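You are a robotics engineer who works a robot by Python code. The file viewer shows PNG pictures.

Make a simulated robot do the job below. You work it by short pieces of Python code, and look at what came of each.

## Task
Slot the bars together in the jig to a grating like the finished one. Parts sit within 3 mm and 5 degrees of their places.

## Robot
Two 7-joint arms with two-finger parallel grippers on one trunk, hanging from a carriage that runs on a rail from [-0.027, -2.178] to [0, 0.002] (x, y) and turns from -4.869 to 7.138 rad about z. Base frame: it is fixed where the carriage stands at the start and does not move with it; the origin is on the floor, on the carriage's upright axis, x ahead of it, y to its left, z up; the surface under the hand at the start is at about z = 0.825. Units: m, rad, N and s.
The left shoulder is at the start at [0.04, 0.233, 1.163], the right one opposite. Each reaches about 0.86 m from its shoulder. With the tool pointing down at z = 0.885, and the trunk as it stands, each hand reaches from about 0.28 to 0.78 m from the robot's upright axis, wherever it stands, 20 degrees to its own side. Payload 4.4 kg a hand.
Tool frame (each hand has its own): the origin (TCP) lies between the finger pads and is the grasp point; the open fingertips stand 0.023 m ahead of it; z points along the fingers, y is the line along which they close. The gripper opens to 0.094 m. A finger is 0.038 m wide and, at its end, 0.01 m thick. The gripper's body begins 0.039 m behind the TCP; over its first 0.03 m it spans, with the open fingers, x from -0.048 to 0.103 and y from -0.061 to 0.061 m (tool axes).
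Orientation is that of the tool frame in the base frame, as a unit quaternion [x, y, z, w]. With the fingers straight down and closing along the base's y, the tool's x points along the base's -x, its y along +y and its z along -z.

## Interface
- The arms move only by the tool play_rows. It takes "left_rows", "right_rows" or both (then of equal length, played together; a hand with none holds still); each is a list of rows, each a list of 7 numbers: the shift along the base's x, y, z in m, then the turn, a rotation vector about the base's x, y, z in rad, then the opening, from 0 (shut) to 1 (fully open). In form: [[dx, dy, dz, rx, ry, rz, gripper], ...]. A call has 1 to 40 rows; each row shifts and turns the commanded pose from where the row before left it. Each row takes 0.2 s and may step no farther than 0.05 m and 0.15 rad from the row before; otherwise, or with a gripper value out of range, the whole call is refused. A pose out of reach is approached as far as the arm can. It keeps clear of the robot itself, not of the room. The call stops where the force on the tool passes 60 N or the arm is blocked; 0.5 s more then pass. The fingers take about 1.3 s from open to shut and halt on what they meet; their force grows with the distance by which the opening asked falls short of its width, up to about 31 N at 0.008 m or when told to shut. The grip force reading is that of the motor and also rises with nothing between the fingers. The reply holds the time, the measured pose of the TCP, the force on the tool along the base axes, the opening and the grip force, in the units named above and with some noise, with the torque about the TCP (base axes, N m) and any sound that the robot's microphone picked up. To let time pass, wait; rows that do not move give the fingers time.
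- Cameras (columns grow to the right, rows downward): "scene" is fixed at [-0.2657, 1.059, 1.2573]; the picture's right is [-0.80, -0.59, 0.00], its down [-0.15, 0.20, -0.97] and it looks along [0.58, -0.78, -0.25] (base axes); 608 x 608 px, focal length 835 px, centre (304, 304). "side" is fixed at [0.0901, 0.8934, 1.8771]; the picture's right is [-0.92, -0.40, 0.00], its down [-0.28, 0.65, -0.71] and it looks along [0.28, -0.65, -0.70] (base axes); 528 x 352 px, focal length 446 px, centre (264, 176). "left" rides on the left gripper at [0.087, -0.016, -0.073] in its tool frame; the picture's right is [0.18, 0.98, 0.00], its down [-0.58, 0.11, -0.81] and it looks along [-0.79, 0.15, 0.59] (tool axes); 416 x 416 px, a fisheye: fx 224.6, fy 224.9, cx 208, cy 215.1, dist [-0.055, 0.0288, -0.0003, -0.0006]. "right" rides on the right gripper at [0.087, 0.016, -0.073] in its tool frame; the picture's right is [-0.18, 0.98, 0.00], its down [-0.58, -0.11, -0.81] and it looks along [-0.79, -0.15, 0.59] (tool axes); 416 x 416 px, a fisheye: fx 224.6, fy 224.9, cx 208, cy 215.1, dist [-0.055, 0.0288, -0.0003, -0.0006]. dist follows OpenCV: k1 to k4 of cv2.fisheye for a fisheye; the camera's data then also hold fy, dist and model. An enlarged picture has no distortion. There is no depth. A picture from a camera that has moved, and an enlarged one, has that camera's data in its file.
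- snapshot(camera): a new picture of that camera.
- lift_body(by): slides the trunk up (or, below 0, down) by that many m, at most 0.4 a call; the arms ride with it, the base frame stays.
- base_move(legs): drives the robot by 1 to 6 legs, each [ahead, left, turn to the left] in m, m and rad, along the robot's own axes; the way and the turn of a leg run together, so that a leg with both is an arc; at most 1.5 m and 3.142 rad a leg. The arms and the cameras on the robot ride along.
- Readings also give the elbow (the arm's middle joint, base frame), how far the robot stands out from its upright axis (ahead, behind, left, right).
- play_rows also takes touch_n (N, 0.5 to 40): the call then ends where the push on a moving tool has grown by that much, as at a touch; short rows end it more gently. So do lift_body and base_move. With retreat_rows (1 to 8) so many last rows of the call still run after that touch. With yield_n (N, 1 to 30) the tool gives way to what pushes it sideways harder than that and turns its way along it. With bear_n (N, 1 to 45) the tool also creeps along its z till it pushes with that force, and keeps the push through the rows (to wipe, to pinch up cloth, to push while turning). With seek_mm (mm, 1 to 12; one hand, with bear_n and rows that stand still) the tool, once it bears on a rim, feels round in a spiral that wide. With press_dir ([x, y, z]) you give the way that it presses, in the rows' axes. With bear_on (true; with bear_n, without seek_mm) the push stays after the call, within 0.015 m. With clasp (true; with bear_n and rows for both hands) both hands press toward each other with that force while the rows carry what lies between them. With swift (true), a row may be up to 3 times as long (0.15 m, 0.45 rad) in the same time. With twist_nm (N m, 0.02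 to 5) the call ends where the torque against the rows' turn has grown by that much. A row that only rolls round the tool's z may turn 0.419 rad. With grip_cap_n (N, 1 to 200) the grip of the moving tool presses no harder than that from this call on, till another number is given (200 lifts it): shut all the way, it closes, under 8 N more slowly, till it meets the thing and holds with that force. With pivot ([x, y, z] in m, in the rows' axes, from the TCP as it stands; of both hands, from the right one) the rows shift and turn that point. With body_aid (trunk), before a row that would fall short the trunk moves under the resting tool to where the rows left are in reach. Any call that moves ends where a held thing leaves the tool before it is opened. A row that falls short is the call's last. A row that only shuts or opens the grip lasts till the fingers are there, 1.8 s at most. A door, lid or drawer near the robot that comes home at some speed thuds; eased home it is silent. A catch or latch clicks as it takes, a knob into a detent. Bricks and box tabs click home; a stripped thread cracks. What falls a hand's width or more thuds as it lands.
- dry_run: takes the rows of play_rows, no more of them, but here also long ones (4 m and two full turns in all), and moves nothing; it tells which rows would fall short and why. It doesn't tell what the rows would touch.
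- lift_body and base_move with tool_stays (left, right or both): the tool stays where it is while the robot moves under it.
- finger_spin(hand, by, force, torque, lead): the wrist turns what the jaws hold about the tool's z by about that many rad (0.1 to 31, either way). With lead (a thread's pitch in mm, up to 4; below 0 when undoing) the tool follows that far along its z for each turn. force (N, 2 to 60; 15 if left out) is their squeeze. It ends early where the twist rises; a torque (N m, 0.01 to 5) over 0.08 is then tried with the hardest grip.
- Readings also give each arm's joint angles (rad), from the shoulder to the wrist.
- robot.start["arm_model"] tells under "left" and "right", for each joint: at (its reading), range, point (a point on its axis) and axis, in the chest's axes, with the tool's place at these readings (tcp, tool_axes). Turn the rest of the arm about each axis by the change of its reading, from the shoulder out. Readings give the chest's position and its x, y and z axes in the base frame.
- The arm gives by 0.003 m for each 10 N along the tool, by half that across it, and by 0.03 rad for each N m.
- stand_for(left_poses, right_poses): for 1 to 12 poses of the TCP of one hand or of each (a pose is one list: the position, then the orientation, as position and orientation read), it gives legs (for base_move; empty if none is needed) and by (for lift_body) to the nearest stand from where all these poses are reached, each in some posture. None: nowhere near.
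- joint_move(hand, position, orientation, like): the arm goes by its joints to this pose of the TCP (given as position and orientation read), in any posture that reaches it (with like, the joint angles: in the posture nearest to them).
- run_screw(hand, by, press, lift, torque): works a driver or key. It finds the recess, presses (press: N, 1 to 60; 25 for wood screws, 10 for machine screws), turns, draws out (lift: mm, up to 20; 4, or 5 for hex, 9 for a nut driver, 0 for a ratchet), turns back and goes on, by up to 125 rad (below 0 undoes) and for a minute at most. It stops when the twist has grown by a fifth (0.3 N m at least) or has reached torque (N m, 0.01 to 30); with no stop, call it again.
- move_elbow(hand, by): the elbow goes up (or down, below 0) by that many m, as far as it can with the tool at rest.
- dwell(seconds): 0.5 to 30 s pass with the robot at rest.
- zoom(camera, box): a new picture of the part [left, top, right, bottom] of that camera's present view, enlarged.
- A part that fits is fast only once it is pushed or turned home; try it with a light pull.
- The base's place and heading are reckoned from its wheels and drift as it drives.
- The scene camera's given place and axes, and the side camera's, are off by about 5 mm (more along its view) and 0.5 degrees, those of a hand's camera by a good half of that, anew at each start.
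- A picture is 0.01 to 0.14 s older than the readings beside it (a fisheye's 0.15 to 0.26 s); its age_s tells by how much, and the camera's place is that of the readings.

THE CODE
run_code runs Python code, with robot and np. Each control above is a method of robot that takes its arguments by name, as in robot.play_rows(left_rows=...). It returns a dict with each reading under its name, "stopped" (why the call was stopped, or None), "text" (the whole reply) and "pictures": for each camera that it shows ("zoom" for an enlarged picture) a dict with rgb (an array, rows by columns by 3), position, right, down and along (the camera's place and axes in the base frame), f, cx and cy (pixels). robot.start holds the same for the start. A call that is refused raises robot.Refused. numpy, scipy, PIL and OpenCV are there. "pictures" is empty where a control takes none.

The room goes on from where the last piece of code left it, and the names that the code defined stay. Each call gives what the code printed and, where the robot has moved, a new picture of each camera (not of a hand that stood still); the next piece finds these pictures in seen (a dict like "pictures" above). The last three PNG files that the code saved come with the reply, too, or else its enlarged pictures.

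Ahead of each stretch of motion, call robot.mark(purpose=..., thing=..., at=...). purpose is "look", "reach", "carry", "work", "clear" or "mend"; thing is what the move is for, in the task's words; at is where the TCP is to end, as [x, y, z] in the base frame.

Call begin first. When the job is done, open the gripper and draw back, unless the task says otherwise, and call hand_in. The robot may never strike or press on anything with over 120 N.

Request:
begin()

```text
The code runs in /workdir/runs/start0.
t: 0.0
left_position: [0.4759, -0.0282, 1.131]
left_orientation: [0.0, 1.0, -0.001, 0.0]
left_force: [-0.2, -0.5, 0.3]
left_moment: [0.01, 0.0, 0.0]
left_opening: 0.0941
left_finger_force: 0.1
left_joint angles: [1.517, 0.152, -1.126, 1.639, 1.543, -2.011, 1.47]
left_elbow: [0.4168, 0.2618, 1.1555]
right_position: [0.3975, -0.3338, 1.0928]
right_orientation: [0.0, 1.0, -0.001, -0.001]
right_force: [-0.3, 0.0, -0.6]
right_moment: [-0.02, 0.02, 0.04]
right_opening: 0.0938
right_finger_force: 0.0
right_joint angles: [1.171, 1.127, -0.787, 2.176, 1.67, -2.011, 1.004]
right_elbow: [0.2152, -0.5638, 1.111]
trunk travel left (down, up): [-0.3, 0.47]
robot x, y, heading: [-0.0004, -0.0041, 0.001]
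stands out: [0.524, 0.094, 0.332, 0.644]
chest position: [0.0002, -0.0013, 1.164]
chest axes: [[1.0, 0.0, 0.0], [0.0, 1.0, 0.0], [0.0, 0.0, 1.0]]
at 0 s; pictures: scene, right, left, side
```

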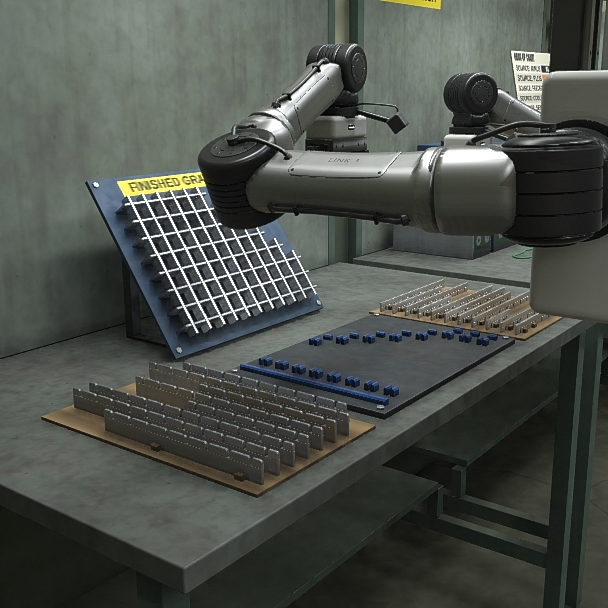

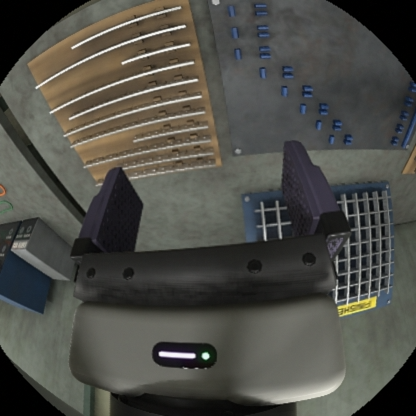

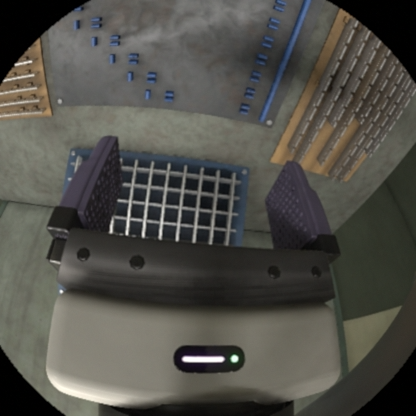

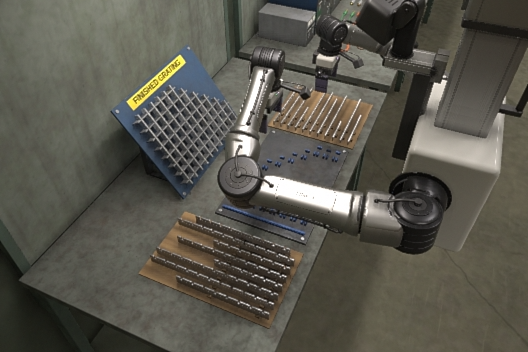

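```python
from PIL import Image
import cv2
print(robot.start.keys())
for k,v in robot.start['pictures'].items():
    print(k,{a:b for a,b in v.items() if a!='rgb'})
print(robot.start['arm_model'])
def sv(p,name,scale=1):
    im=Image.fromarray(p['rgb'] if isinstance(p,dict) else p)
    if scale!=1: im=im.resize((int(im.width*scale),int(im.height*scale)),Image.LANCZOS)
    im.save(name)
Z={}
Z['s_fin']=robot.zoom(camera='scene',box=[80,150,330,400])['pictures']['zoom']
Z['s_left']=robot.zoom(camera='scene',box=[30,300,390,520])['pictures']['zoom']
Z['s_jig']=robot.zoom(camera='scene',box=[220,270,580,430])['pictures']['zoom']
for k in Z: print(k,Z[k]['rgb'].shape,{a:b for a,b in Z[k].items() if a!='rgb'})
```

```text
dict_keys(['stopped', 'text', 't', 'left_position', 'left_orientation', 'left_force', 'left_moment', 'left_opening', 'left_finger_force', 'left_joint angles', 'left_elbow', 'right_position', 'right_orientation', 'right_force', 'right_moment', 'right_opening', 'right_finger_force', 'right_joint angles', 'right_elbow', 'trunk travel left (down, up)', 'robot x, y, heading', 'stands out', 'chest position', 'chest axes', 'pictures', 'arm_model'])
scene {'position': array([-0.2657,  1.059 ,  1.2573]), 'right': array([-0.8045, -0.5939,  0.    ]), 'down': array([-0.1479,  0.2003, -0.9685]), 'along': array([ 0.5752, -0.7792, -0.249 ]), 'f': 835.2, 'cx': 304.0, 'cy': 304.0, 'age_s': 0.033}
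right {'position': array([ 0.3119, -0.3173,  1.1659]), 'right': array([ 1.855e-01,  9.826e-01, -9.000e-04]), 'down': array([ 0.5818, -0.109 ,  0.806 ]), 'along': array([ 0.7919, -0.15  , -0.5919]), 'f': 224.6, 'cx': 208.0, 'cy': 215.1, 'fy': 224.9, 'dist': array([-0.055 ,  0.0288, -0.0003, -0.0006]), 'model': 'fisheye', 'age_s': 0.252}
left {'position': array([ 0.3885, -0.0457,  1.2046]), 'right': array([-1.848e-01,  9.828e-01,  9.000e-04]), 'down': array([0.5812, 0.1086, 0.8065]), 'along': array([ 0.7925,  0.1496, -0.5912]), 'f': 224.6, 'cx': 208.0, 'cy': 215.1, 'fy': 224.9, 'dist': array([-0.055 ,  0.0288, -0.0003, -0.0006]), 'model': 'fisheye', 'age_s': 0.217}
side {'position': array([0.0901, 0.8934, 1.8771]), 'right': array([-0.9176, -0.3974,  0.    ]), 'down': array([-0.2795,  0.6454, -0.7108]), 'along': array([ 0.2825, -0.6523, -0.7034]), 'f': 445.6, 'cx': 264.0, 'cy': 176.0, 'age_s': 0.05}
{'left': {'at': [1.51599, 0.15132, -1.12574, 1.63904, 1.54287, -2.0101, 1.46939], 'range': [[-1.15192, 2.96706], [-0.40143, 2.56563], [-2.56563, 2.56563], [0.03491, 2.51327], [-2.86234, 2.86234], [-2.00713, 2.00713], [-3.00197, 3.00197]], 'point': [[0.04, 0.1614, 0.0], [0.04, 0.2343, 0.0], [0.1509, 0.2513, -0.0061], [0.4146, 0.2629, -0.0071], [0.4553, 0.1719, 0.0364], [0.4757, -0.0274, 0.1305], [0.4757, -0.0274, 0.0755]], 'axis': [[0.0, -1.0, 0.0], [0.0548, 0.0, 0.9985], [-0.9871, -0.1508, 0.0542], [0.0153, -0.4256, -0.9048], [-0.0918, 0.9005, -0.4252], [-0.9948, -0.1014, 0.0], [0.0, -0.0001, 1.0]], 'slides': [False, False, False, False, False, False, False], 'tcp': [0.4757, -0.0274, -0.0315], 'tool_axes': [[-1.0, -0.0001, 0.0], [-0.0001, 1.0, 0.0001], [0.0, 0.0001, -1.0]]}, 'right': {'at': [1.17094, 1.12748, -0.78714, 2.17643, 1.67063, -2.00992, 1.00356], 'range': [[-1.15192, 2.96706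], [-0.40143, 2.56563], [-2.56563, 2.56563], [0.03491, 2.51327], [-2.86234, 2.86234], [-2.00713, 2.00713], [-3.00197, 3.00197]], 'point': [[0.04, -0.1614, 0.0], [0.04, -0.2344, 0.0], [0.0844, -0.3358, -0.0187], [0.215, -0.5632, -0.05], [0.2911, -0.5014, -0.0029], [0.3986, -0.3323, 0.0911], [0.3986, -0.3323, 0.0361]], 'axis': [[0.0, -1.0, 0.0], [-0.3893, 0.0, -0.9211], [0.3951, -0.9034, -0.167], [-0.3116, -0.3027, 0.9007], [0.4856, 0.7641, 0.4248], [0.8438, -0.5367, 0.0009], [0.0005, -0.0009, -1.0]], 'slides': [False, False, False, False, False, False, False], 'tcp': [0.3986, -0.3324, -0.0709], 'tool_axes': [[-1.0, -0.0008, -0.0005], [-0.0008, 1.0, -0.0009], [0.0005, -0.0009, -1.0]]}}
s_fin (608, 608, 3) {'position': array([-0.2657,  1.059 ,  1.2573]), 'right': array([-0.8045, -0.5939,  0.    ]), 'down': array([-0.1479,  0.2003, -0.9685]), 'along': array([ 0.5752, -0.7792, -0.249 ]), 'f': 2031.3, 'cx': 544.8, 'cy': 374.5, 'age_s': 0.033}
s_left (608, 608, 3) {'position': array([-0.2657,  1.059 ,  1.2573]), 'right': array([-0.8045, -0.5939,  0.    ]), 'down': array([-0.1479,  0.2003, -0.9685]), 'along': array([ 0.5752, -0.7792, -0.249 ]), 'f': 1410.6, 'cx': 462.8, 'cy': 125.0, 'age_s': 0.033}
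s_jig (608, 608, 3) {'position': array([-0.2657,  1.059 ,  1.2573]), 'right': array([-0.8045, -0.5939,  0.    ]), 'down': array([-0.1479,  0.2003, -0.9685]), 'along': array([ 0.5752, -0.7792, -0.249 ]), 'f': 1410.6, 'cx': 141.9, 'cy': 226.3, 'age_s': 0.033}
at 0 s; pictures: 002_zoom.png, 003_zoom.png, 004_zoom.png
```

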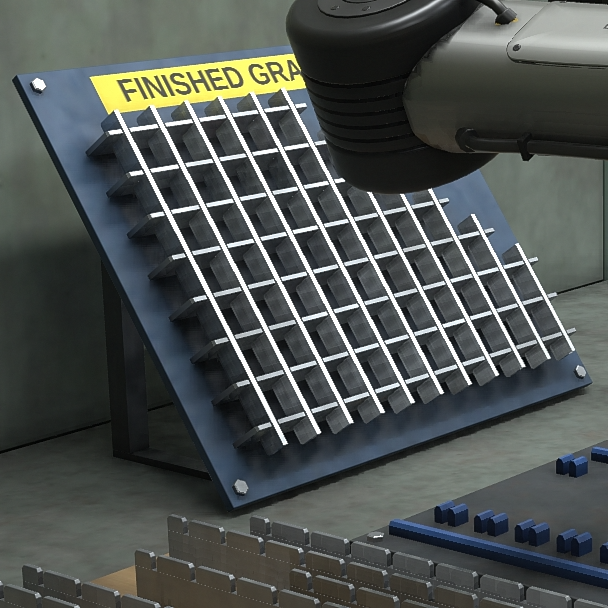

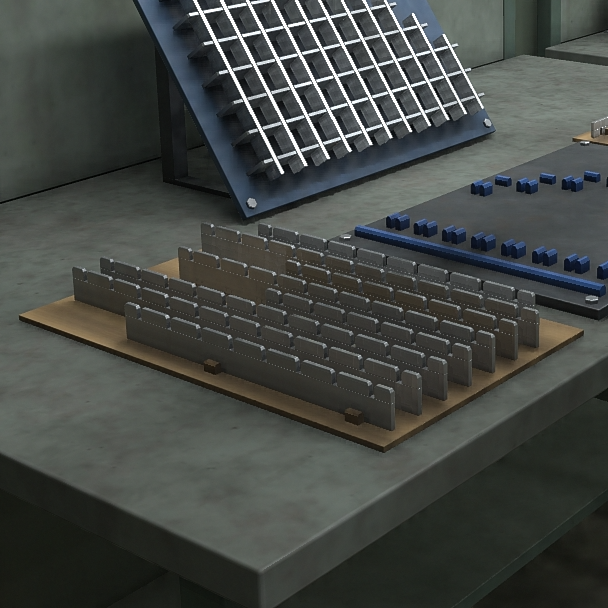

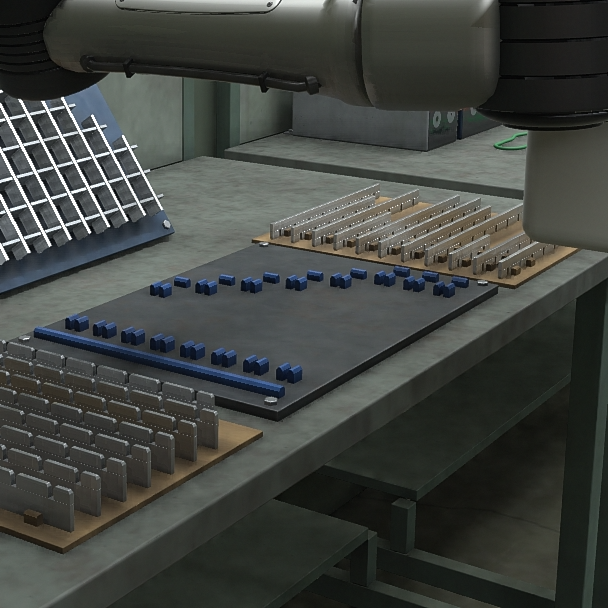

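```python
Z['d_fin']=robot.zoom(camera='side',box=[120,70,250,200])['pictures']['zoom']
Z['d_left']=robot.zoom(camera='side',box=[135,180,315,330])['pictures']['zoom']
Z['d_right']=robot.zoom(camera='side',box=[255,70,385,180])['pictures']['zoom']
for k in Z: print(k,Z[k]['rgb'].shape,Z[k]['f'])
```

```text
s_fin (608, 608, 3) 2031.3
s_left (608, 608, 3) 1410.6
s_jig (608, 608, 3) 1410.6
d_fin (352, 528, 3) 1206.6
d_left (352, 528, 3) 1045.7
d_right (352, 528, 3) 1425.9
at 0 s; pictures: 005_zoom.png, 006_zoom.png, 007_zoom.png
```

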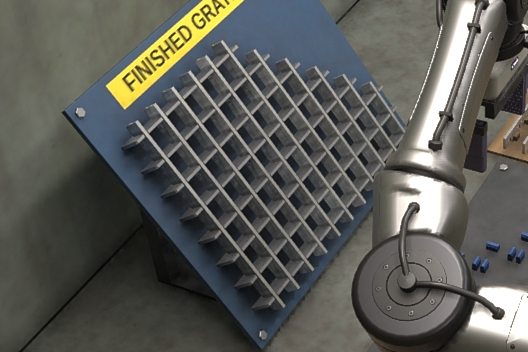

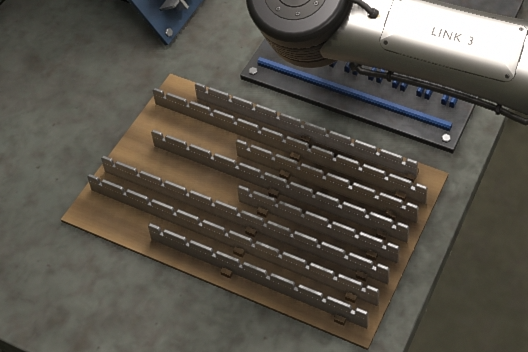

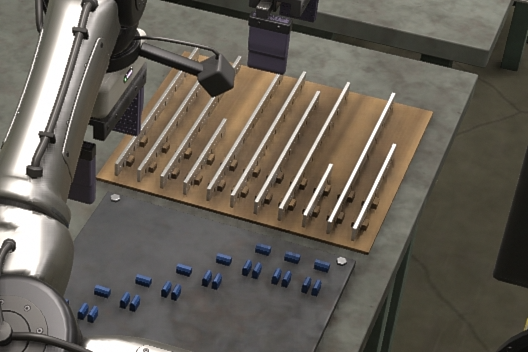

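```python
def proj(p,X):
    X=np.asarray(X,float); d=X-p['position']
    x=d@p['right']; y=d@p['down']; z=d@p['along']
    if p.get('model')=='fisheye':
        r=np.hypot(x,y); th=np.arctan2(r,z); k=p['dist']
        td=th*(1+k[0]*th**2+k[1]*th**4+k[2]*th**6+k[3]*th**8)
        s=td/np.maximum(r,1e-9)
        return np.stack([p['cx']+p['f']*x*s,p['cy']+p['fy']*y*s],-1)
    return np.stack([p['cx']+p['f']*x/z,p['cy']+p['f']*y/z],-1)
def ray(p,uv):
    uv=np.asarray(uv,float)
    a=(uv[...,0]-p['cx'])/p['f']; b=(uv[...,1]-p['cy'])/p.get('fy',p['f'])
    if p.get('model')=='fisheye':
        td=np.hypot(a,b); th=td.copy(); k=p['dist']
        for i in range(20):
            f=th*(1+k[0]*th**2+k[1]*th**4+k[2]*th**6+k[3]*th**8)-td
            th=th-f/(1+3*k[0]*th**2+5*k[1]*th**4+7*k[2]*th**6+9*k[3]*th**8)
        s=np.sin(th)/np.maximum(td,1e-9); x,y,z=a*s,b*s,np.cos(th)
    else: x,y,z=a,b,np.ones_like(a)
    d=x[...,None]*p['right']+y[...,None]*p['down']+z[...,None]*p['along']
    return d/np.linalg.norm(d,axis=-1,keepdims=True)
def onz(p,uv,z):
    d=ray(p,uv); t=(z-p['position'][2])/d[...,2]
    return p['position']+d*t[...,None]
def tri(obs):
    A=np.zeros((3,3)); b=np.zeros(3)
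    for p,uv in obs:
        d=ray(p,uv); M=np.eye(3)-np.outer(d,d); A+=M; b+=M@p['position']
    X=np.linalg.solve(A,b)
    return X,[np.round(proj(p,X)-uv,1) for p,uv in obs]
def rect(p,z,x0,x1,y0,y1,res=0.001,grid=0.05):
    # top view: up = +x, left = +y
    xs=np.arange(x1,x0,-res); ys=np.arange(y1,y0,-res)
    X,Y=np.meshgrid(xs,ys,indexing='ij')
    uv=proj(p,np.stack([X,Y,np.full_like(X,z)],-1)).astype(np.float32)
    im=cv2.remap(p['rgb'],uv[...,0]-0.5,uv[...,1]-0.5,cv2.INTER_CUBIC)
    if grid:
        for x in np.arange(np.ceil(x0/grid)*grid,x1,grid):
            r=int(round((x1-x)/res)); cv2.line(im,(0,r),(8,r),(255,255,0),1); cv2.putText(im,'%.2f'%x,(10,r+4),0,0.4,(255,255,0),1)
        for y in np.arange(np.ceil(y0/grid)*grid,y1,grid):
            c=int(round((y1-y)/res)); cv2.line(im,(c,0),(c,8),(255,255,0),1); cv2.putText(im,'%.2f'%y,(c-14,20),0,0.35,(255,255,0),1)
    return im
P0=robot.start['pictures']
for k in ['side','left','right']:
    sv(rect(P0[k],0.825,0.2,0.8,-0.65,0.6),f'r_{k}.png')
```

```text
at 0 s; pictures: r_side.png, r_left.png, r_right.png
```

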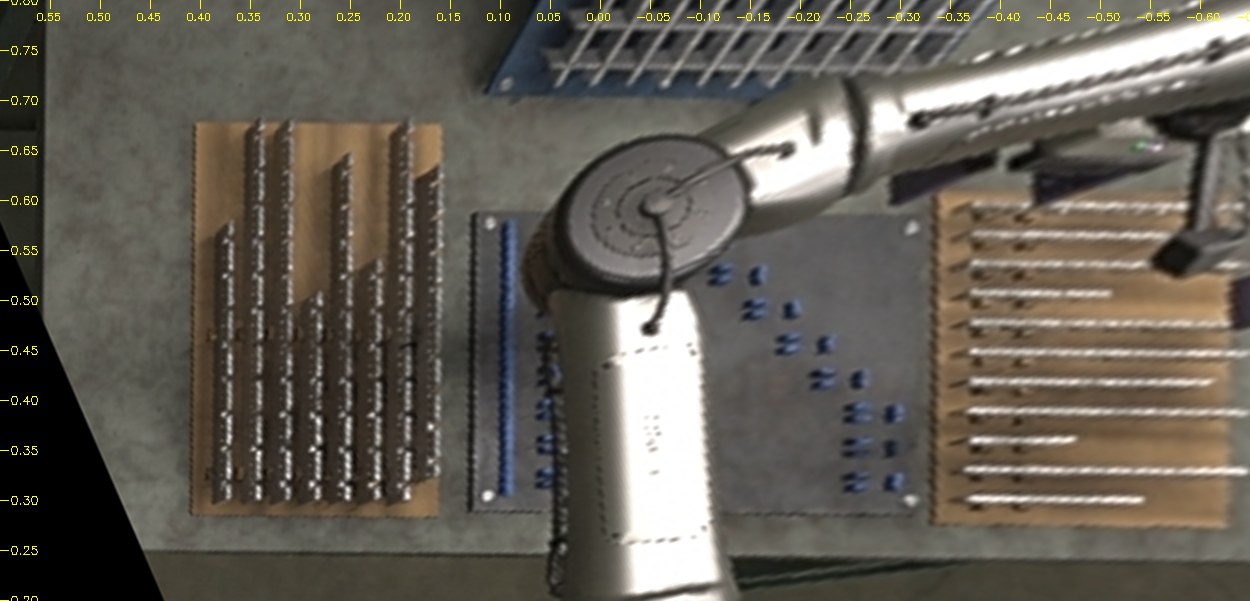

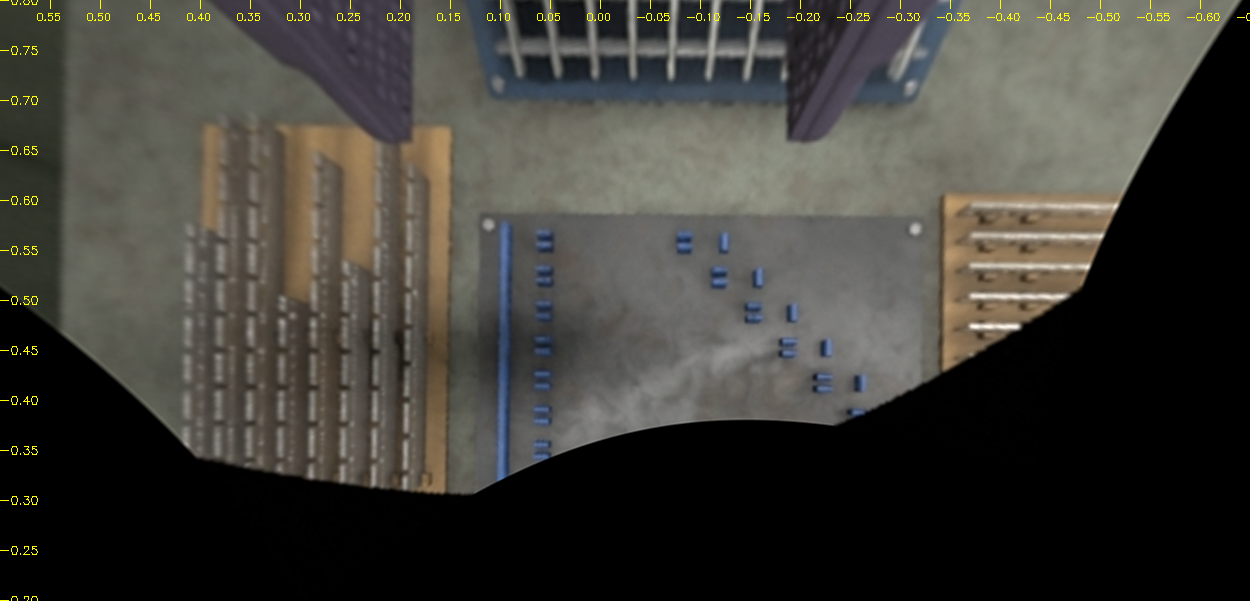

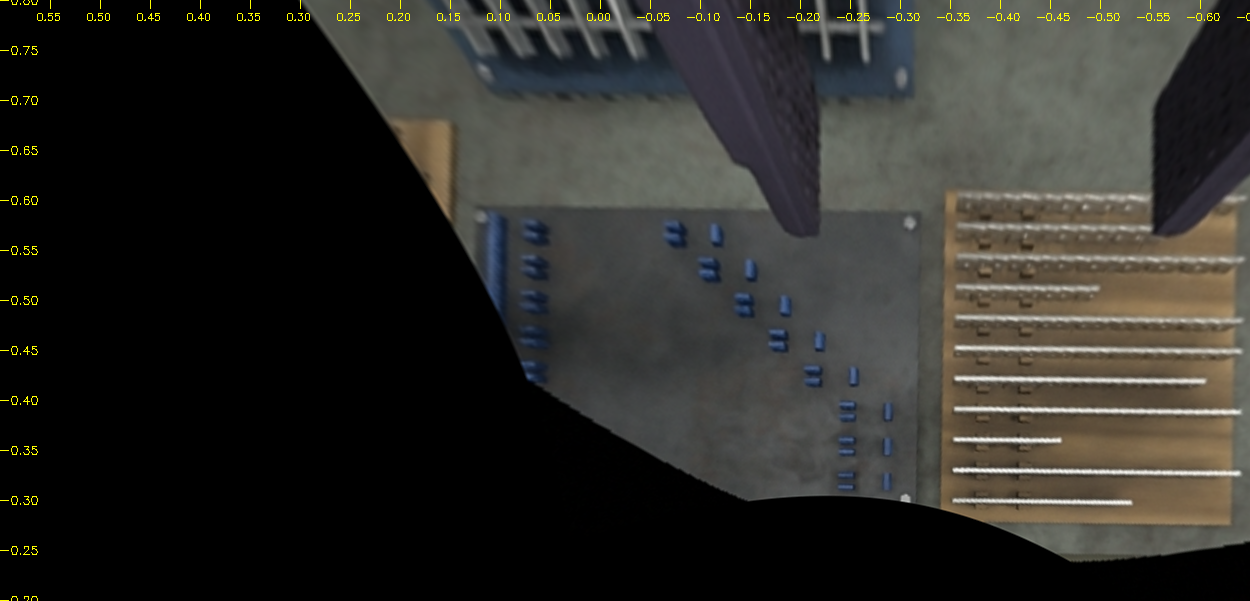

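```python
def zm(cam,box): return robot.zoom(camera=cam,box=[float(b) for b in box])['pictures']['zoom']
Z['sl1']=zm('scene',[65,345,185,465])
Z['sl2']=zm('scene',[160,365,280,485])
Z['sl3']=zm('scene',[245,365,365,485])
```

```text
at 0 s; pictures: 008_zoom.png, 009_zoom.png, 010_zoom.png
```

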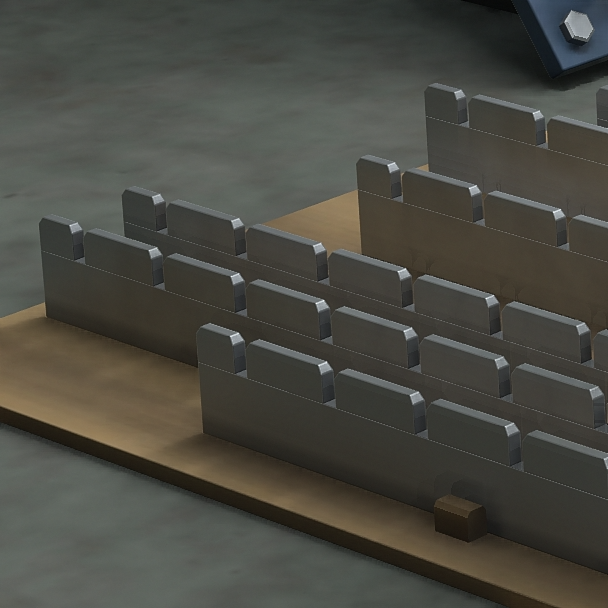

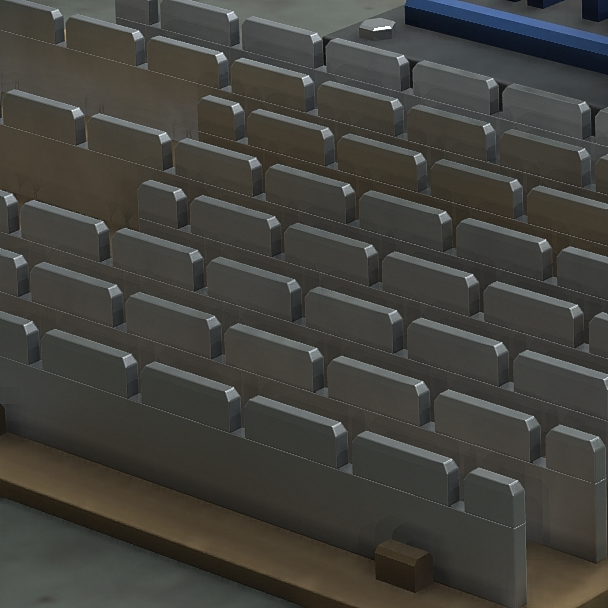

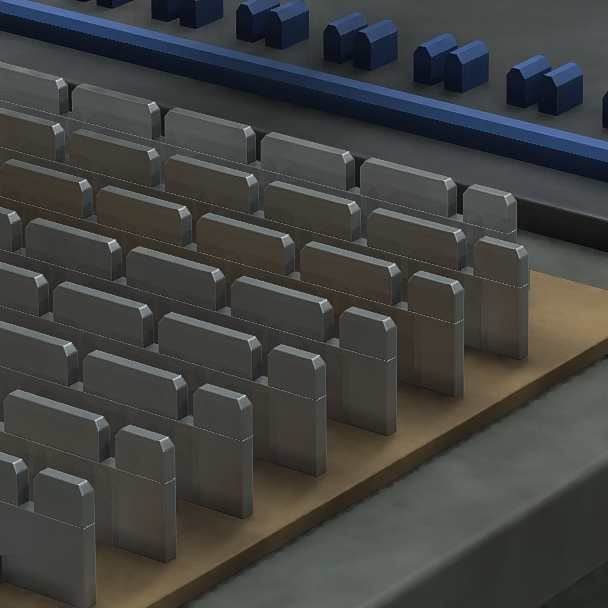

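```python
Z['sj1']=zm('scene',[310,330,412,432])
Z['sj2']=zm('scene',[410,270,512,372])
Z['sr1']=zm('scene',[370,250,472,352])
```

```text
at 0 s; pictures: 011_zoom.png, 012_zoom.png, 013_zoom.png
```

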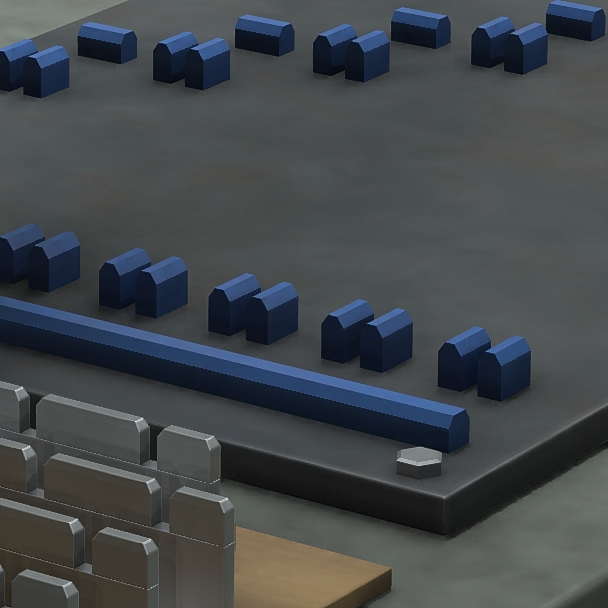

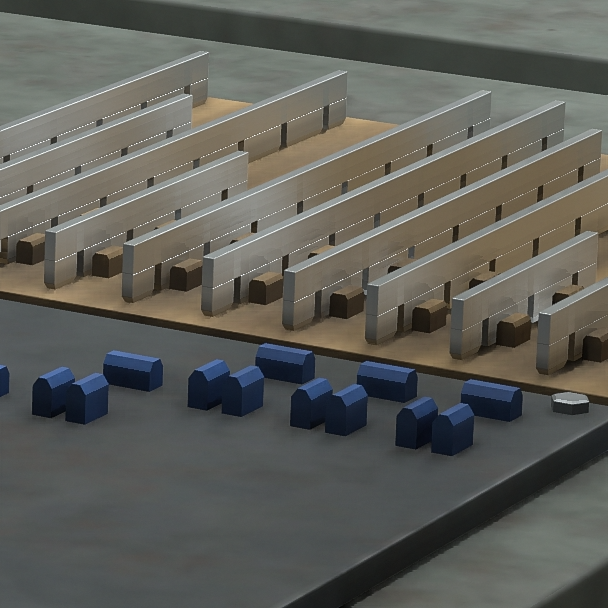

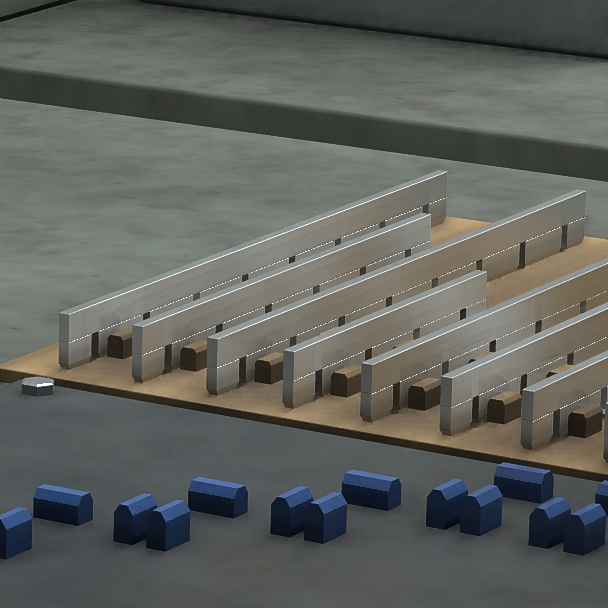

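```python
Z['l1']=zm('left',[220,30,320,130])
Z['l2']=zm('left',[110,130,260,260])
Z['r1']=zm('right',[200,0,300,100])
for k in ['l1','l2','r1']: print(k,Z[k]['rgb'].shape,{a:b for a,b in Z[k].items() if a!='rgb'})
R=[robot.snapshot(camera='left') for i in range(3)]
for r in R: print({k:v for k,v in r.items() if k not in('pictures',)}); print({a:b for a,b in r['pictures']['left'].items() if a!='rgb'})
```

```text
l1 (416, 416, 3) {'position': array([ 0.3885, -0.0457,  1.2046]), 'right': array([-1.848e-01,  9.828e-01,  9.000e-04]), 'down': array([0.5812, 0.1086, 0.8065]), 'along': array([ 0.7925,  0.1496, -0.5912]), 'f': 462.5, 'cx': 12.4, 'cy': 601.5, 'age_s': 0.217}
l2 (416, 416, 3) {'position': array([ 0.3885, -0.0457,  1.2046]), 'right': array([-1.848e-01,  9.828e-01,  9.000e-04]), 'down': array([0.5812, 0.1086, 0.8065]), 'along': array([ 0.7925,  0.1496, -0.5912]), 'f': 552.5, 'cx': 277.2, 'cy': 267.5, 'age_s': 0.217}
r1 (416, 416, 3) {'position': array([ 0.3119, -0.3173,  1.1659]), 'right': array([ 1.855e-01,  9.826e-01, -9.000e-04]), 'down': array([ 0.5818, -0.109 ,  0.806 ]), 'along': array([ 0.7919, -0.15  , -0.5919]), 'f': 376.5, 'cx': 83.2, 'cy': 630.6, 'age_s': 0.252}
{'stopped': None, 'text': 'taken', 'taken': ''}
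{'position': array([ 0.3885, -0.0457,  1.2046]), 'right': array([-1.848e-01,  9.828e-01,  9.000e-04]), 'down': array([0.5812, 0.1086, 0.8065]), 'along': array([ 0.7925,  0.1496, -0.5912]), 'f': 224.6, 'cx': 208.0, 'cy': 215.1, 'fy': 224.9, 'dist': array([-0.055 ,  0.0288, -0.0003, -0.0006]), 'model': 'fisheye', 'age_s': 0.217}
{'stopped': None, 'text': 'taken', 'taken': ''}
{'position': array([ 0.3885, -0.0457,  1.2046]), 'right': array([-1.848e-01,  9.828e-01,  9.000e-04]), 'down': array([0.5812, 0.1086, 0.8065]), 'along': array([ 0.7925,  0.1496, -0.5912]), 'f': 224.6, 'cx': 208.0, 'cy': 215.1, 'fy': 224.9, 'dist': array([-0.055 ,  0.0288, -0.0003, -0.0006]), 'model': 'fisheye', 'age_s': 0.217}
{'stopped': None, 'text': 'taken', 'taken': ''}
{'position': array([ 0.3885, -0.0457,  1.2046]), 'right': array([-1.848e-01,  9.828e-01,  9.000e-04]), 'down': array([0.5812, 0.1086, 0.8065]), 'along': array([ 0.7925,  0.1496, -0.5912]), 'f': 224.6, 'cx': 208.0, 'cy': 215.1, 'fy': 224.9, 'dist': array([-0.055 ,  0.0288, -0.0003, -0.0006]), 'model': 'fisheye', 'age_s': 0.217}
at 0 s; pictures: 014_zoom.png, 015_zoom.png, 016_zoom.png
```

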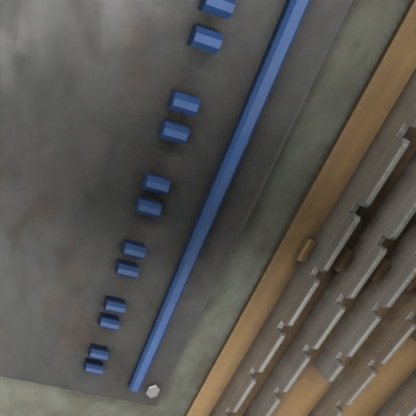

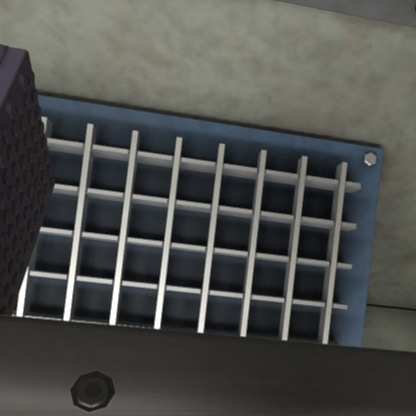

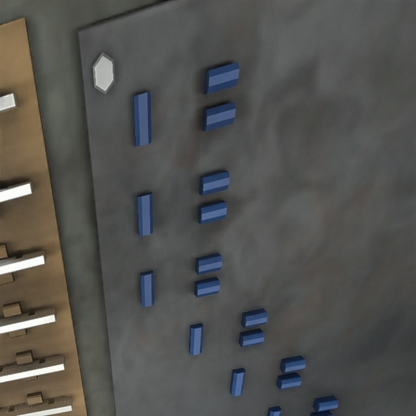

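```python
Z['sf1']=zm('scene',[150,260,252,362])
Z['sf2']=zm('scene',[235,225,337,327])
Z['sf3']=zm('scene',[105,170,207,272])
```

```text
at 0 s; pictures: 020_zoom.png, 021_zoom.png, 022_zoom.png
```

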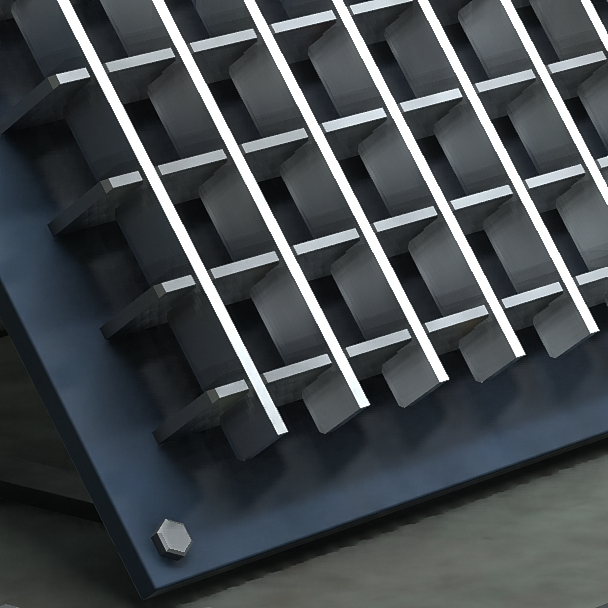

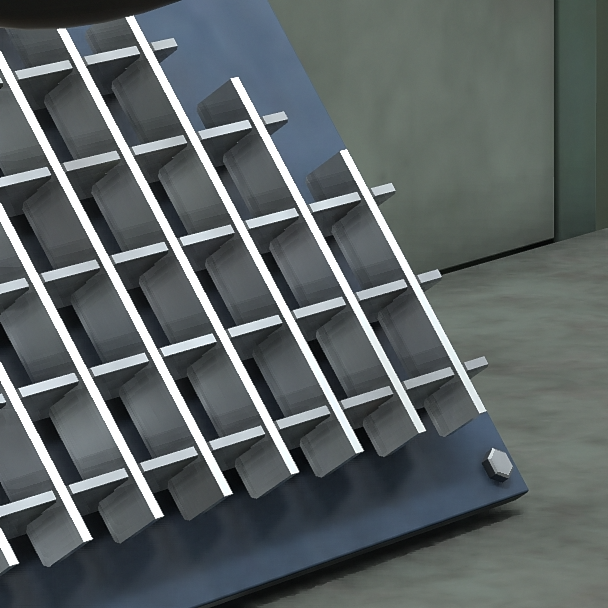

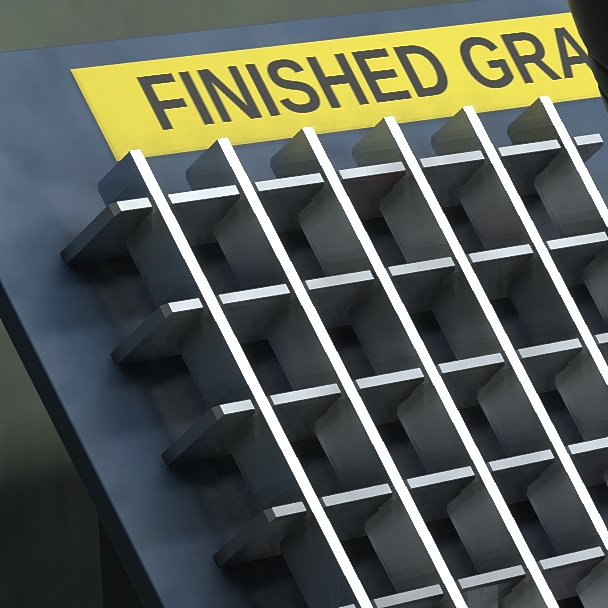

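```python
np.set_printoptions(precision=4,suppress=True,linewidth=160)
print('NL',tri([(Z['sj1'],(419,455)),(Z['d_left'],(446,137))]))
print('NR',tri([(Z['sj2'],(570,398)),(Z['r1'],(104,72)),(Z['d_right'],(341,260))]))
print('FR',tri([(Z['sr1'],(37,381)),(Z['d_right'],(115,197))]))
print('FL',tri([(Z['sl2'],(377,24)),(Z['l1'],(153,391)),(Z['d_left'],(253,70))]))
def height(p,uvb,uvt,z):
    B=onz(p,uvb,z); d=ray(p,uvt); t=((B-p['position'])[:2]@d[:2])/(d[:2]@d[:2]); return B,(p['position']+t*d)[2]-z
for z in [0.815,0.82]:
    print('lower',height(Z['sl3'],(244,518),(243,437),z),height(Z['sl3'],(244,518),(240,397),z),onz(Z['sl3'],(253,513),z))
    print('upper',height(Z['sj2'],(51,289),(51,231),z),height(Z['sj2'],(51,289),(51,259),z))
    print('plate',height(Z['sj1'],(445,536),(444,497),z-0.004))
    print('tray',height(Z['sj1'],(391,590),(391,568),z-0.004))
print('block',height(Z['sj1'],(503,402),(502,376),0.825),height(Z['sj1'],(503,402),(494,360),0.825),onz(Z['sj1'],[(478,394),(503,402),(530,382)],0.825))
print('rail',height(Z['sj1'],(448,453),(448,430),0.825),height(Z['sj1'],(448,453),(455,413),0.825),onz(Z['sj1'],[(448,453),(469,442)],0.825))
```

```text
NL (array([0.3035, 0.1105, 0.8251]), [array([-8. ,  2.3]), array([ 1.5, -0.6])])
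NR (array([ 0.2985, -0.3061,  0.8286]), [array([-13.5,  -1.3]), array([-3.1, -5.7]), array([1.6, 0.5])])
FR (array([ 0.5732, -0.3159,  0.8239]), [array([-6.1,  1.8]), array([ 1.7, -0.6])])
FL (array([0.5749, 0.1107, 0.826 ]), [array([-7.3, -4. ]), array([-1.3, -0.3]), array([1.6, 0.9])])
lower (array([0.2961, 0.32  , 0.815 ]), np.float64(0.020891841202917316)) (array([0.2961, 0.32  , 0.815 ]), np.float64(0.03113354185090378)) [0.296  0.3165 0.815 ]
upper (array([ 0.5036, -0.3674,  0.815 ]), np.float64(0.020021174862036917)) (array([ 0.5036, -0.3674,  0.815 ]), np.float64(0.010370481042608848))
plate (array([0.2895, 0.1176, 0.811 ]), np.float64(0.00972348936075429))
tray (array([0.2828, 0.1525, 0.811 ]), np.float64(0.005365287985829026))
lower (array([0.2898, 0.3283, 0.82  ]), np.float64(0.020655668455880183)) (array([0.2898, 0.3283, 0.82  ]), np.float64(0.030781591343884807)) [0.2897 0.3249 0.82  ]
upper (array([ 0.4949, -0.3513,  0.82  ]), np.float64(0.019794844601331074)) (array([ 0.4949, -0.3513,  0.82  ]), np.float64(0.010253247478934857))
plate (array([0.2833, 0.1282, 0.816 ]), np.float64(0.009614554906791084))
tray (array([0.2766, 0.1626, 0.816 ]), np.float64(0.005305179449129116))
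block (array([0.3048, 0.0657, 0.825 ]), np.float64(0.006688971091246998)) (array([0.3048, 0.0657, 0.825 ]), np.float64(0.01072288883313055)) [[0.3125 0.0646 0.825 ]
 [0.3048 0.0657 0.825 ]
 [0.3065 0.0499 0.825 ]]
rail (array([0.2981, 0.1027, 0.825 ]), np.float64(0.005783815414376781)) (array([0.2981, 0.1027, 0.825 ]), np.float64(0.01011519378503567)) [[0.2981 0.1027 0.825 ]
 [0.2977 0.0936 0.825 ]]
at 0 s; pictures: none, as the robot has not moved
```

```python
Z['fl1']=zm('left',[50,125,170,245])
Z['fl2']=zm('left',[240,145,350,255])
Z['dfin']=zm('side',[280,60,368,119])
```

```text
at 0 s; pictures: 023_zoom.png, 024_zoom.png, 025_zoom.png
```

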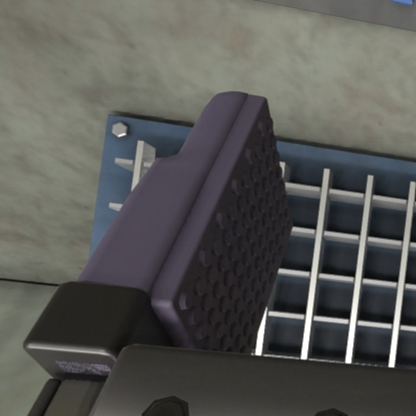

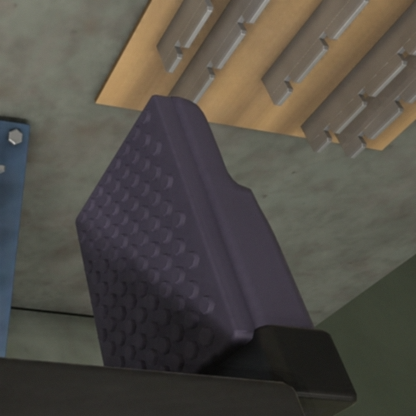

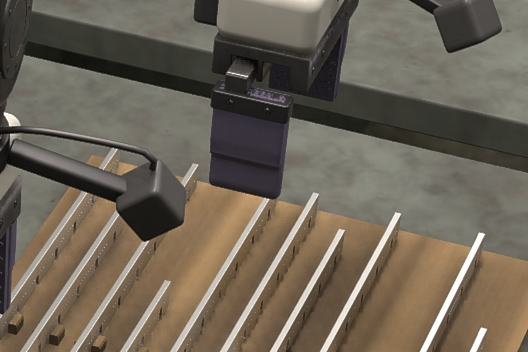

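```python
from scipy.spatial.transform import Rotation as Rot
for i in range(4):
    r=robot.dwell(seconds=0.5)
    pl=robot.snapshot(camera='left')['pictures']['left']; pr=robot.snapshot(camera='right')['pictures']['right']
    print(r['t'],r['left_position'],r['left_orientation'],pl['position'],pl['along'],pl['right'],'|',r['right_position'],pr['position'],pr['along'],r['left_joint angles'],r['chest position'])
print(r['text'])
```

```text
0.5 [0.476, -0.0282, 1.1311] [0.0, 1.0, -0.001, 0.0] [ 0.3885 -0.0457  1.2046] [ 0.7926  0.1497 -0.591 ] [-0.1848  0.9828  0.001 ] | [0.3975, -0.3339, 1.0929] [ 0.3119 -0.3173  1.166 ] [ 0.792  -0.1502 -0.5918] [1.517, 0.152, -1.126, 1.639, 1.543, -2.011, 1.47] [0.0002, -0.0013, 1.164]
1.0 [0.4759, -0.0282, 1.131] [0.0, 1.0, -0.001, 0.0] [ 0.3885 -0.0457  1.2046] [ 0.7925  0.1496 -0.5911] [-0.1848  0.9828  0.0009] | [0.3975, -0.3339, 1.0928] [ 0.3119 -0.3173  1.1659] [ 0.7919 -0.1501 -0.5918] [1.517, 0.152, -1.126, 1.639, 1.543, -2.011, 1.47] [0.0002, -0.0013, 1.164]
1.5 [0.4759, -0.0282, 1.131] [0.0, 1.0, -0.001, 0.0] [ 0.3885 -0.0457  1.2045] [ 0.7925  0.1496 -0.5912] [-0.1848  0.9828  0.001 ] | [0.3975, -0.3338, 1.0928] [ 0.3119 -0.3173  1.1659] [ 0.7919 -0.15   -0.5919] [1.517, 0.152, -1.126, 1.639, 1.543, -2.011, 1.47] [0.0002, -0.0013, 1.164]
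2.0 [0.4759, -0.0282, 1.131] [0.0, 1.0, -0.001, 0.0] [ 0.3885 -0.0457  1.2046] [ 0.7925  0.1496 -0.5912] [-0.1848  0.9828  0.0009] | [0.3975, -0.3338, 1.0928] [ 0.3119 -0.3173  1.1659] [ 0.7919 -0.15   -0.5919] [1.517, 0.152, -1.126, 1.639, 1.543, -2.011, 1.47] [0.0002, -0.0013, 1.164]
t: 2.0
left_position: [0.4759, -0.0282, 1.131]
left_orientation: [0.0, 1.0, -0.001, 0.0]
left_force: [-0.5, 0.0, 1.1]
left_mean force: [0.21, 0.18, 0.18]
left_moment: [0.0, 0.01, 0.04]
left_opening: 0.0941
left_finger_force: 0.0
left_joint angles: [1.517, 0.152, -1.126, 1.639, 1.543, -2.011, 1.47]
left_elbow: [0.4168, 0.2618, 1.1555]
right_position: [0.3975, -0.3338, 1.0928]
right_orientation: [0.0, 1.0, -0.001, -0.001]
right_force: [-0.4, -0.5, -0.2]
right_mean force: [-0.2, -0.2, 0.29]
right_moment: [0.0, 0.04, 0.02]
right_opening: 0.0938
right_finger_force: 0.0
right_joint angles: [1.171, 1.127, -0.787, 2.176, 1.67, -2.011, 1.004]
right_elbow: [0.2152, -0.5638, 1.111]
trunk travel left (down, up): [-0.3, 0.47]
robot x, y, heading: [-0.0004, -0.0041, 0.001]
stands out: [0.524, 0.094, 0.332, 0.644]
chest position: [0.0002, -0.0013, 1.164]
chest axes: [[1.0, 0.0, 0.0], [0.0, 1.0, 0.0], [0.0, 0.0, 1.0]]
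at 2 s; pictures: scene, side
```

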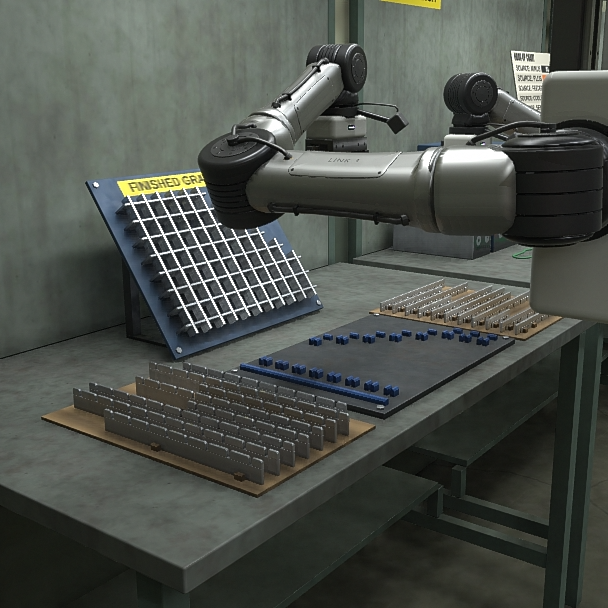

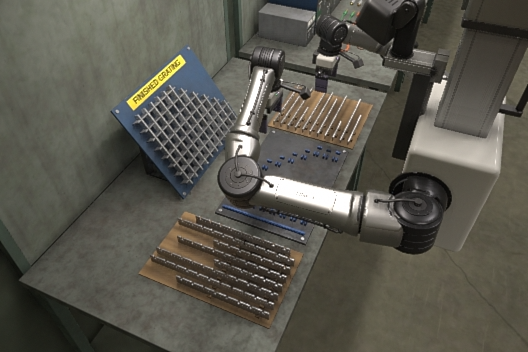

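```python
from scipy.optimize import least_squares
from scipy.ndimage import map_coordinates, gaussian_filter
PIT=0.035
NROW=[11,11,11,10,9,8,7,6]; NCOL=[8]*6+[7,6,5,4,3]
def prism(prof,l0,l1,axis):
    # prof: (u,z) convex polygon; extruded along axis 'x' or 'y' from l0 to l1
    prof=np.asarray(prof,float); n=len(prof); V=np.zeros((2*n,3))
    a,b=(0,1) if axis=='x' else (1,0)
    V[:n,a]=l0; V[n:,a]=l1; V[:n,b]=prof[:,0]; V[n:,b]=prof[:,0]; V[:n,2]=prof[:,1]; V[n:,2]=prof[:,1]
    return V
_topo={}
def topo(n):
    if n not in _topo:
        F=[list(range(n)),list(range(n,2*n))]+[[i,(i+1)%n,(i+1)%n+n,i+n] for i in range(n)]
        E=[(i,(i+1)%n,0,2+i) for i in range(n)]+[(i+n,(i+1)%n+n,1,2+i) for i in range(n)]+[(i,i+n,2+(i-1)%n,2+i) for i in range(n)]
        _topo[n]=(F,E)
    return _topo[n]
def planes(V):
    F,E=topo(len(V)//2); c=V.mean(0); N=[];D=[]
    for f in F:
        nn=np.cross(V[f[1]]-V[f[0]],V[f[2]]-V[f[0]]); nn/=np.linalg.norm(nn)
        if nn@(V[f[0]]-c)<0: nn=-nn
        N.append(nn); D.append(nn@V[f[0]])
    return np.array(N),np.array(D)
def house(u0,u1,h,cw,ch): return [(u0,0),(u1,0),(u1,h-ch),(u1-cw,h),(u0+cw,h),(u0,h-ch)]
def box(x0,x1,y0,y1,z0,z1): return prism([(y0,z0),(y1,z0),(y1,z1),(y0,z1)],x0,x1,'x')
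def Rz(a): c,s=np.cos(a),np.sin(a); return np.array([[c,-s,0],[s,c,0],[0,0,1]])
def jig_solids(q):
    S=[]; p=q['p']; g=q['g']/2; tb=q['tb']; lb=q['lb']/2; H=lambda a,b:house(a,b,q['hb'],q['cw'],q['ch'])
    for i,n in enumerate(NROW):
        x=i*p
        for yc in (-q['po'],-(n-1)*p+q['po']):
            S.append(prism(H(x+g,x+g+tb),yc-lb,yc+lb,'y')); S.append(prism(H(x-g-tb,x-g),yc-lb,yc+lb,'y'))
        ye=-(n-1)*p-q['e']; S.append(prism(H(ye-tb,ye),x-q['ls']/2,x+q['ls']/2,'x'))
    S.append(prism(H(q['e'],q['e']+tb),-q['ro'],7*p+q['ro'],'x'))
    R=Rz(q['jyaw']); o=np.array([q['jx'],q['jy'],q['jz']])
    return [V@R.T+o for V in S]
def corr(p,d):
    # correction in the camera's own axes: d[:3] shift, d[3:] turn
    A=np.stack([p['right'],p['down'],p['along']],1); u,_,vt=np.linalg.svd(A); A=u@vt
    B=A@Rot.from_rotvec(d[3:]).as_matrix(); o=dict(p)
    o['position']=p['position']+A@d[:3]; o['right'],o['down'],o['along']=B[:,0],B[:,1],B[:,2]
    return o
def hidden(C,X,PL,eps=2e-4):
    hid=np.zeros(len(X),bool); d=X-C; L=np.linalg.norm(d,axis=1); u=d/L[:,None]
    for (N,D,c,rad) in PL:
        w=c-C; t=u@w; idx=np.where((w@w-t*t<rad*rad)&~hid)[0]
        if not len(idx): continue
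        den=u[idx]@N.T; num=(D-eps/4)-N@C
        with np.errstate(divide='ignore',invalid='ignore'): tt=num/den
        t0=np.where(den<0,tt,-np.inf).max(1); t1=np.where(den>0,tt,np.inf).min(1)
        hid[idx[(t0<t1)&(t0<L[idx]-eps)&(t1>0)]]=True
    return hid
def mkPL(S): return [planes(V)+(V.mean(0),np.linalg.norm(V-V.mean(0),axis=1).max()) for V in S]
def samples(p,S,PL,step=6,keep=None,margin=6):
    h,w=p['rgb'].shape[:2]; out=[]; off=0; C=p['position']
    for k,V in enumerate(S):
        N,D=PL[k][:2]; fr=(N@C-D)>0
        if ((V-C)@p['along']).min()>0.01:
            uv=proj(p,V)
            if not(uv[:,0].max()<0 or uv[:,0].min()>w or uv[:,1].max()<0 or uv[:,1].min()>h):
                for ei,(i,j,f,g) in enumerate(topo(len(V)//2)[1]):
                    if not(fr[f] or fr[g]): continue
                    if keep and not keep(k,i,j,V,fr[f],fr[g]): continue
                    L=np.linalg.norm(uv[i]-uv[j])
                    if L<5: continue
                    m=int(min(max(1,(L-4)//step),400))
                    for t in (np.arange(m)+0.5)/m*(1-4/L)+2/L: out.append((off+i,off+j,t,k))
        off+=len(V)
    if not out: return np.zeros((0,4))
    out=np.array(out); VV=np.concatenate(S); X=pts(VV,out); uv=proj(p,X)
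    ok=(uv[:,0]>margin)&(uv[:,0]<w-margin)&(uv[:,1]>margin)&(uv[:,1]<h-margin)
    out=out[ok]; X=X[ok]
    return out[~hidden(C,X,PL)] if len(out) else out
def pts(VV,s,dt=0): 
    t=(s[:,2]+dt)[:,None]; return VV[s[:,0].astype(int)]*(1-t)+VV[s[:,1].astype(int)]*t
def overlay(p,S,scale=2,keep=None,PL=None,col=(255,0,0)):
    im=cv2.resize(p['rgb'],None,fx=scale,fy=scale,interpolation=cv2.INTER_CUBIC)
    s=samples(p,S,PL or mkPL(S),step=2,keep=keep,margin=0)
    if len(s):
        for u,v in proj(p,pts(np.concatenate(S),s))*scale: im[min(int(v),im.shape[0]-1),min(int(u),im.shape[1]-1)]=col
    return im
Q=dict(p=0.035,g=0.005,tb=0.008,lb=0.016,hb=0.010,cw=0.0025,ch=0.004,po=0.0175,e=0.018,ls=0.018,ro=0.014,jx=0.315,jy=0.0755,jz=0.825,jyaw=0.0)
S=jig_solids(Q)
sv(overlay(Z['sj1'],S,1.5),'a.png'); sv(overlay(Z['l1'],S),'b.png'); sv(overlay(Z['r1'],S),'c.png')
```

```text
at 2 s; pictures: a.png, b.png, c.png
```

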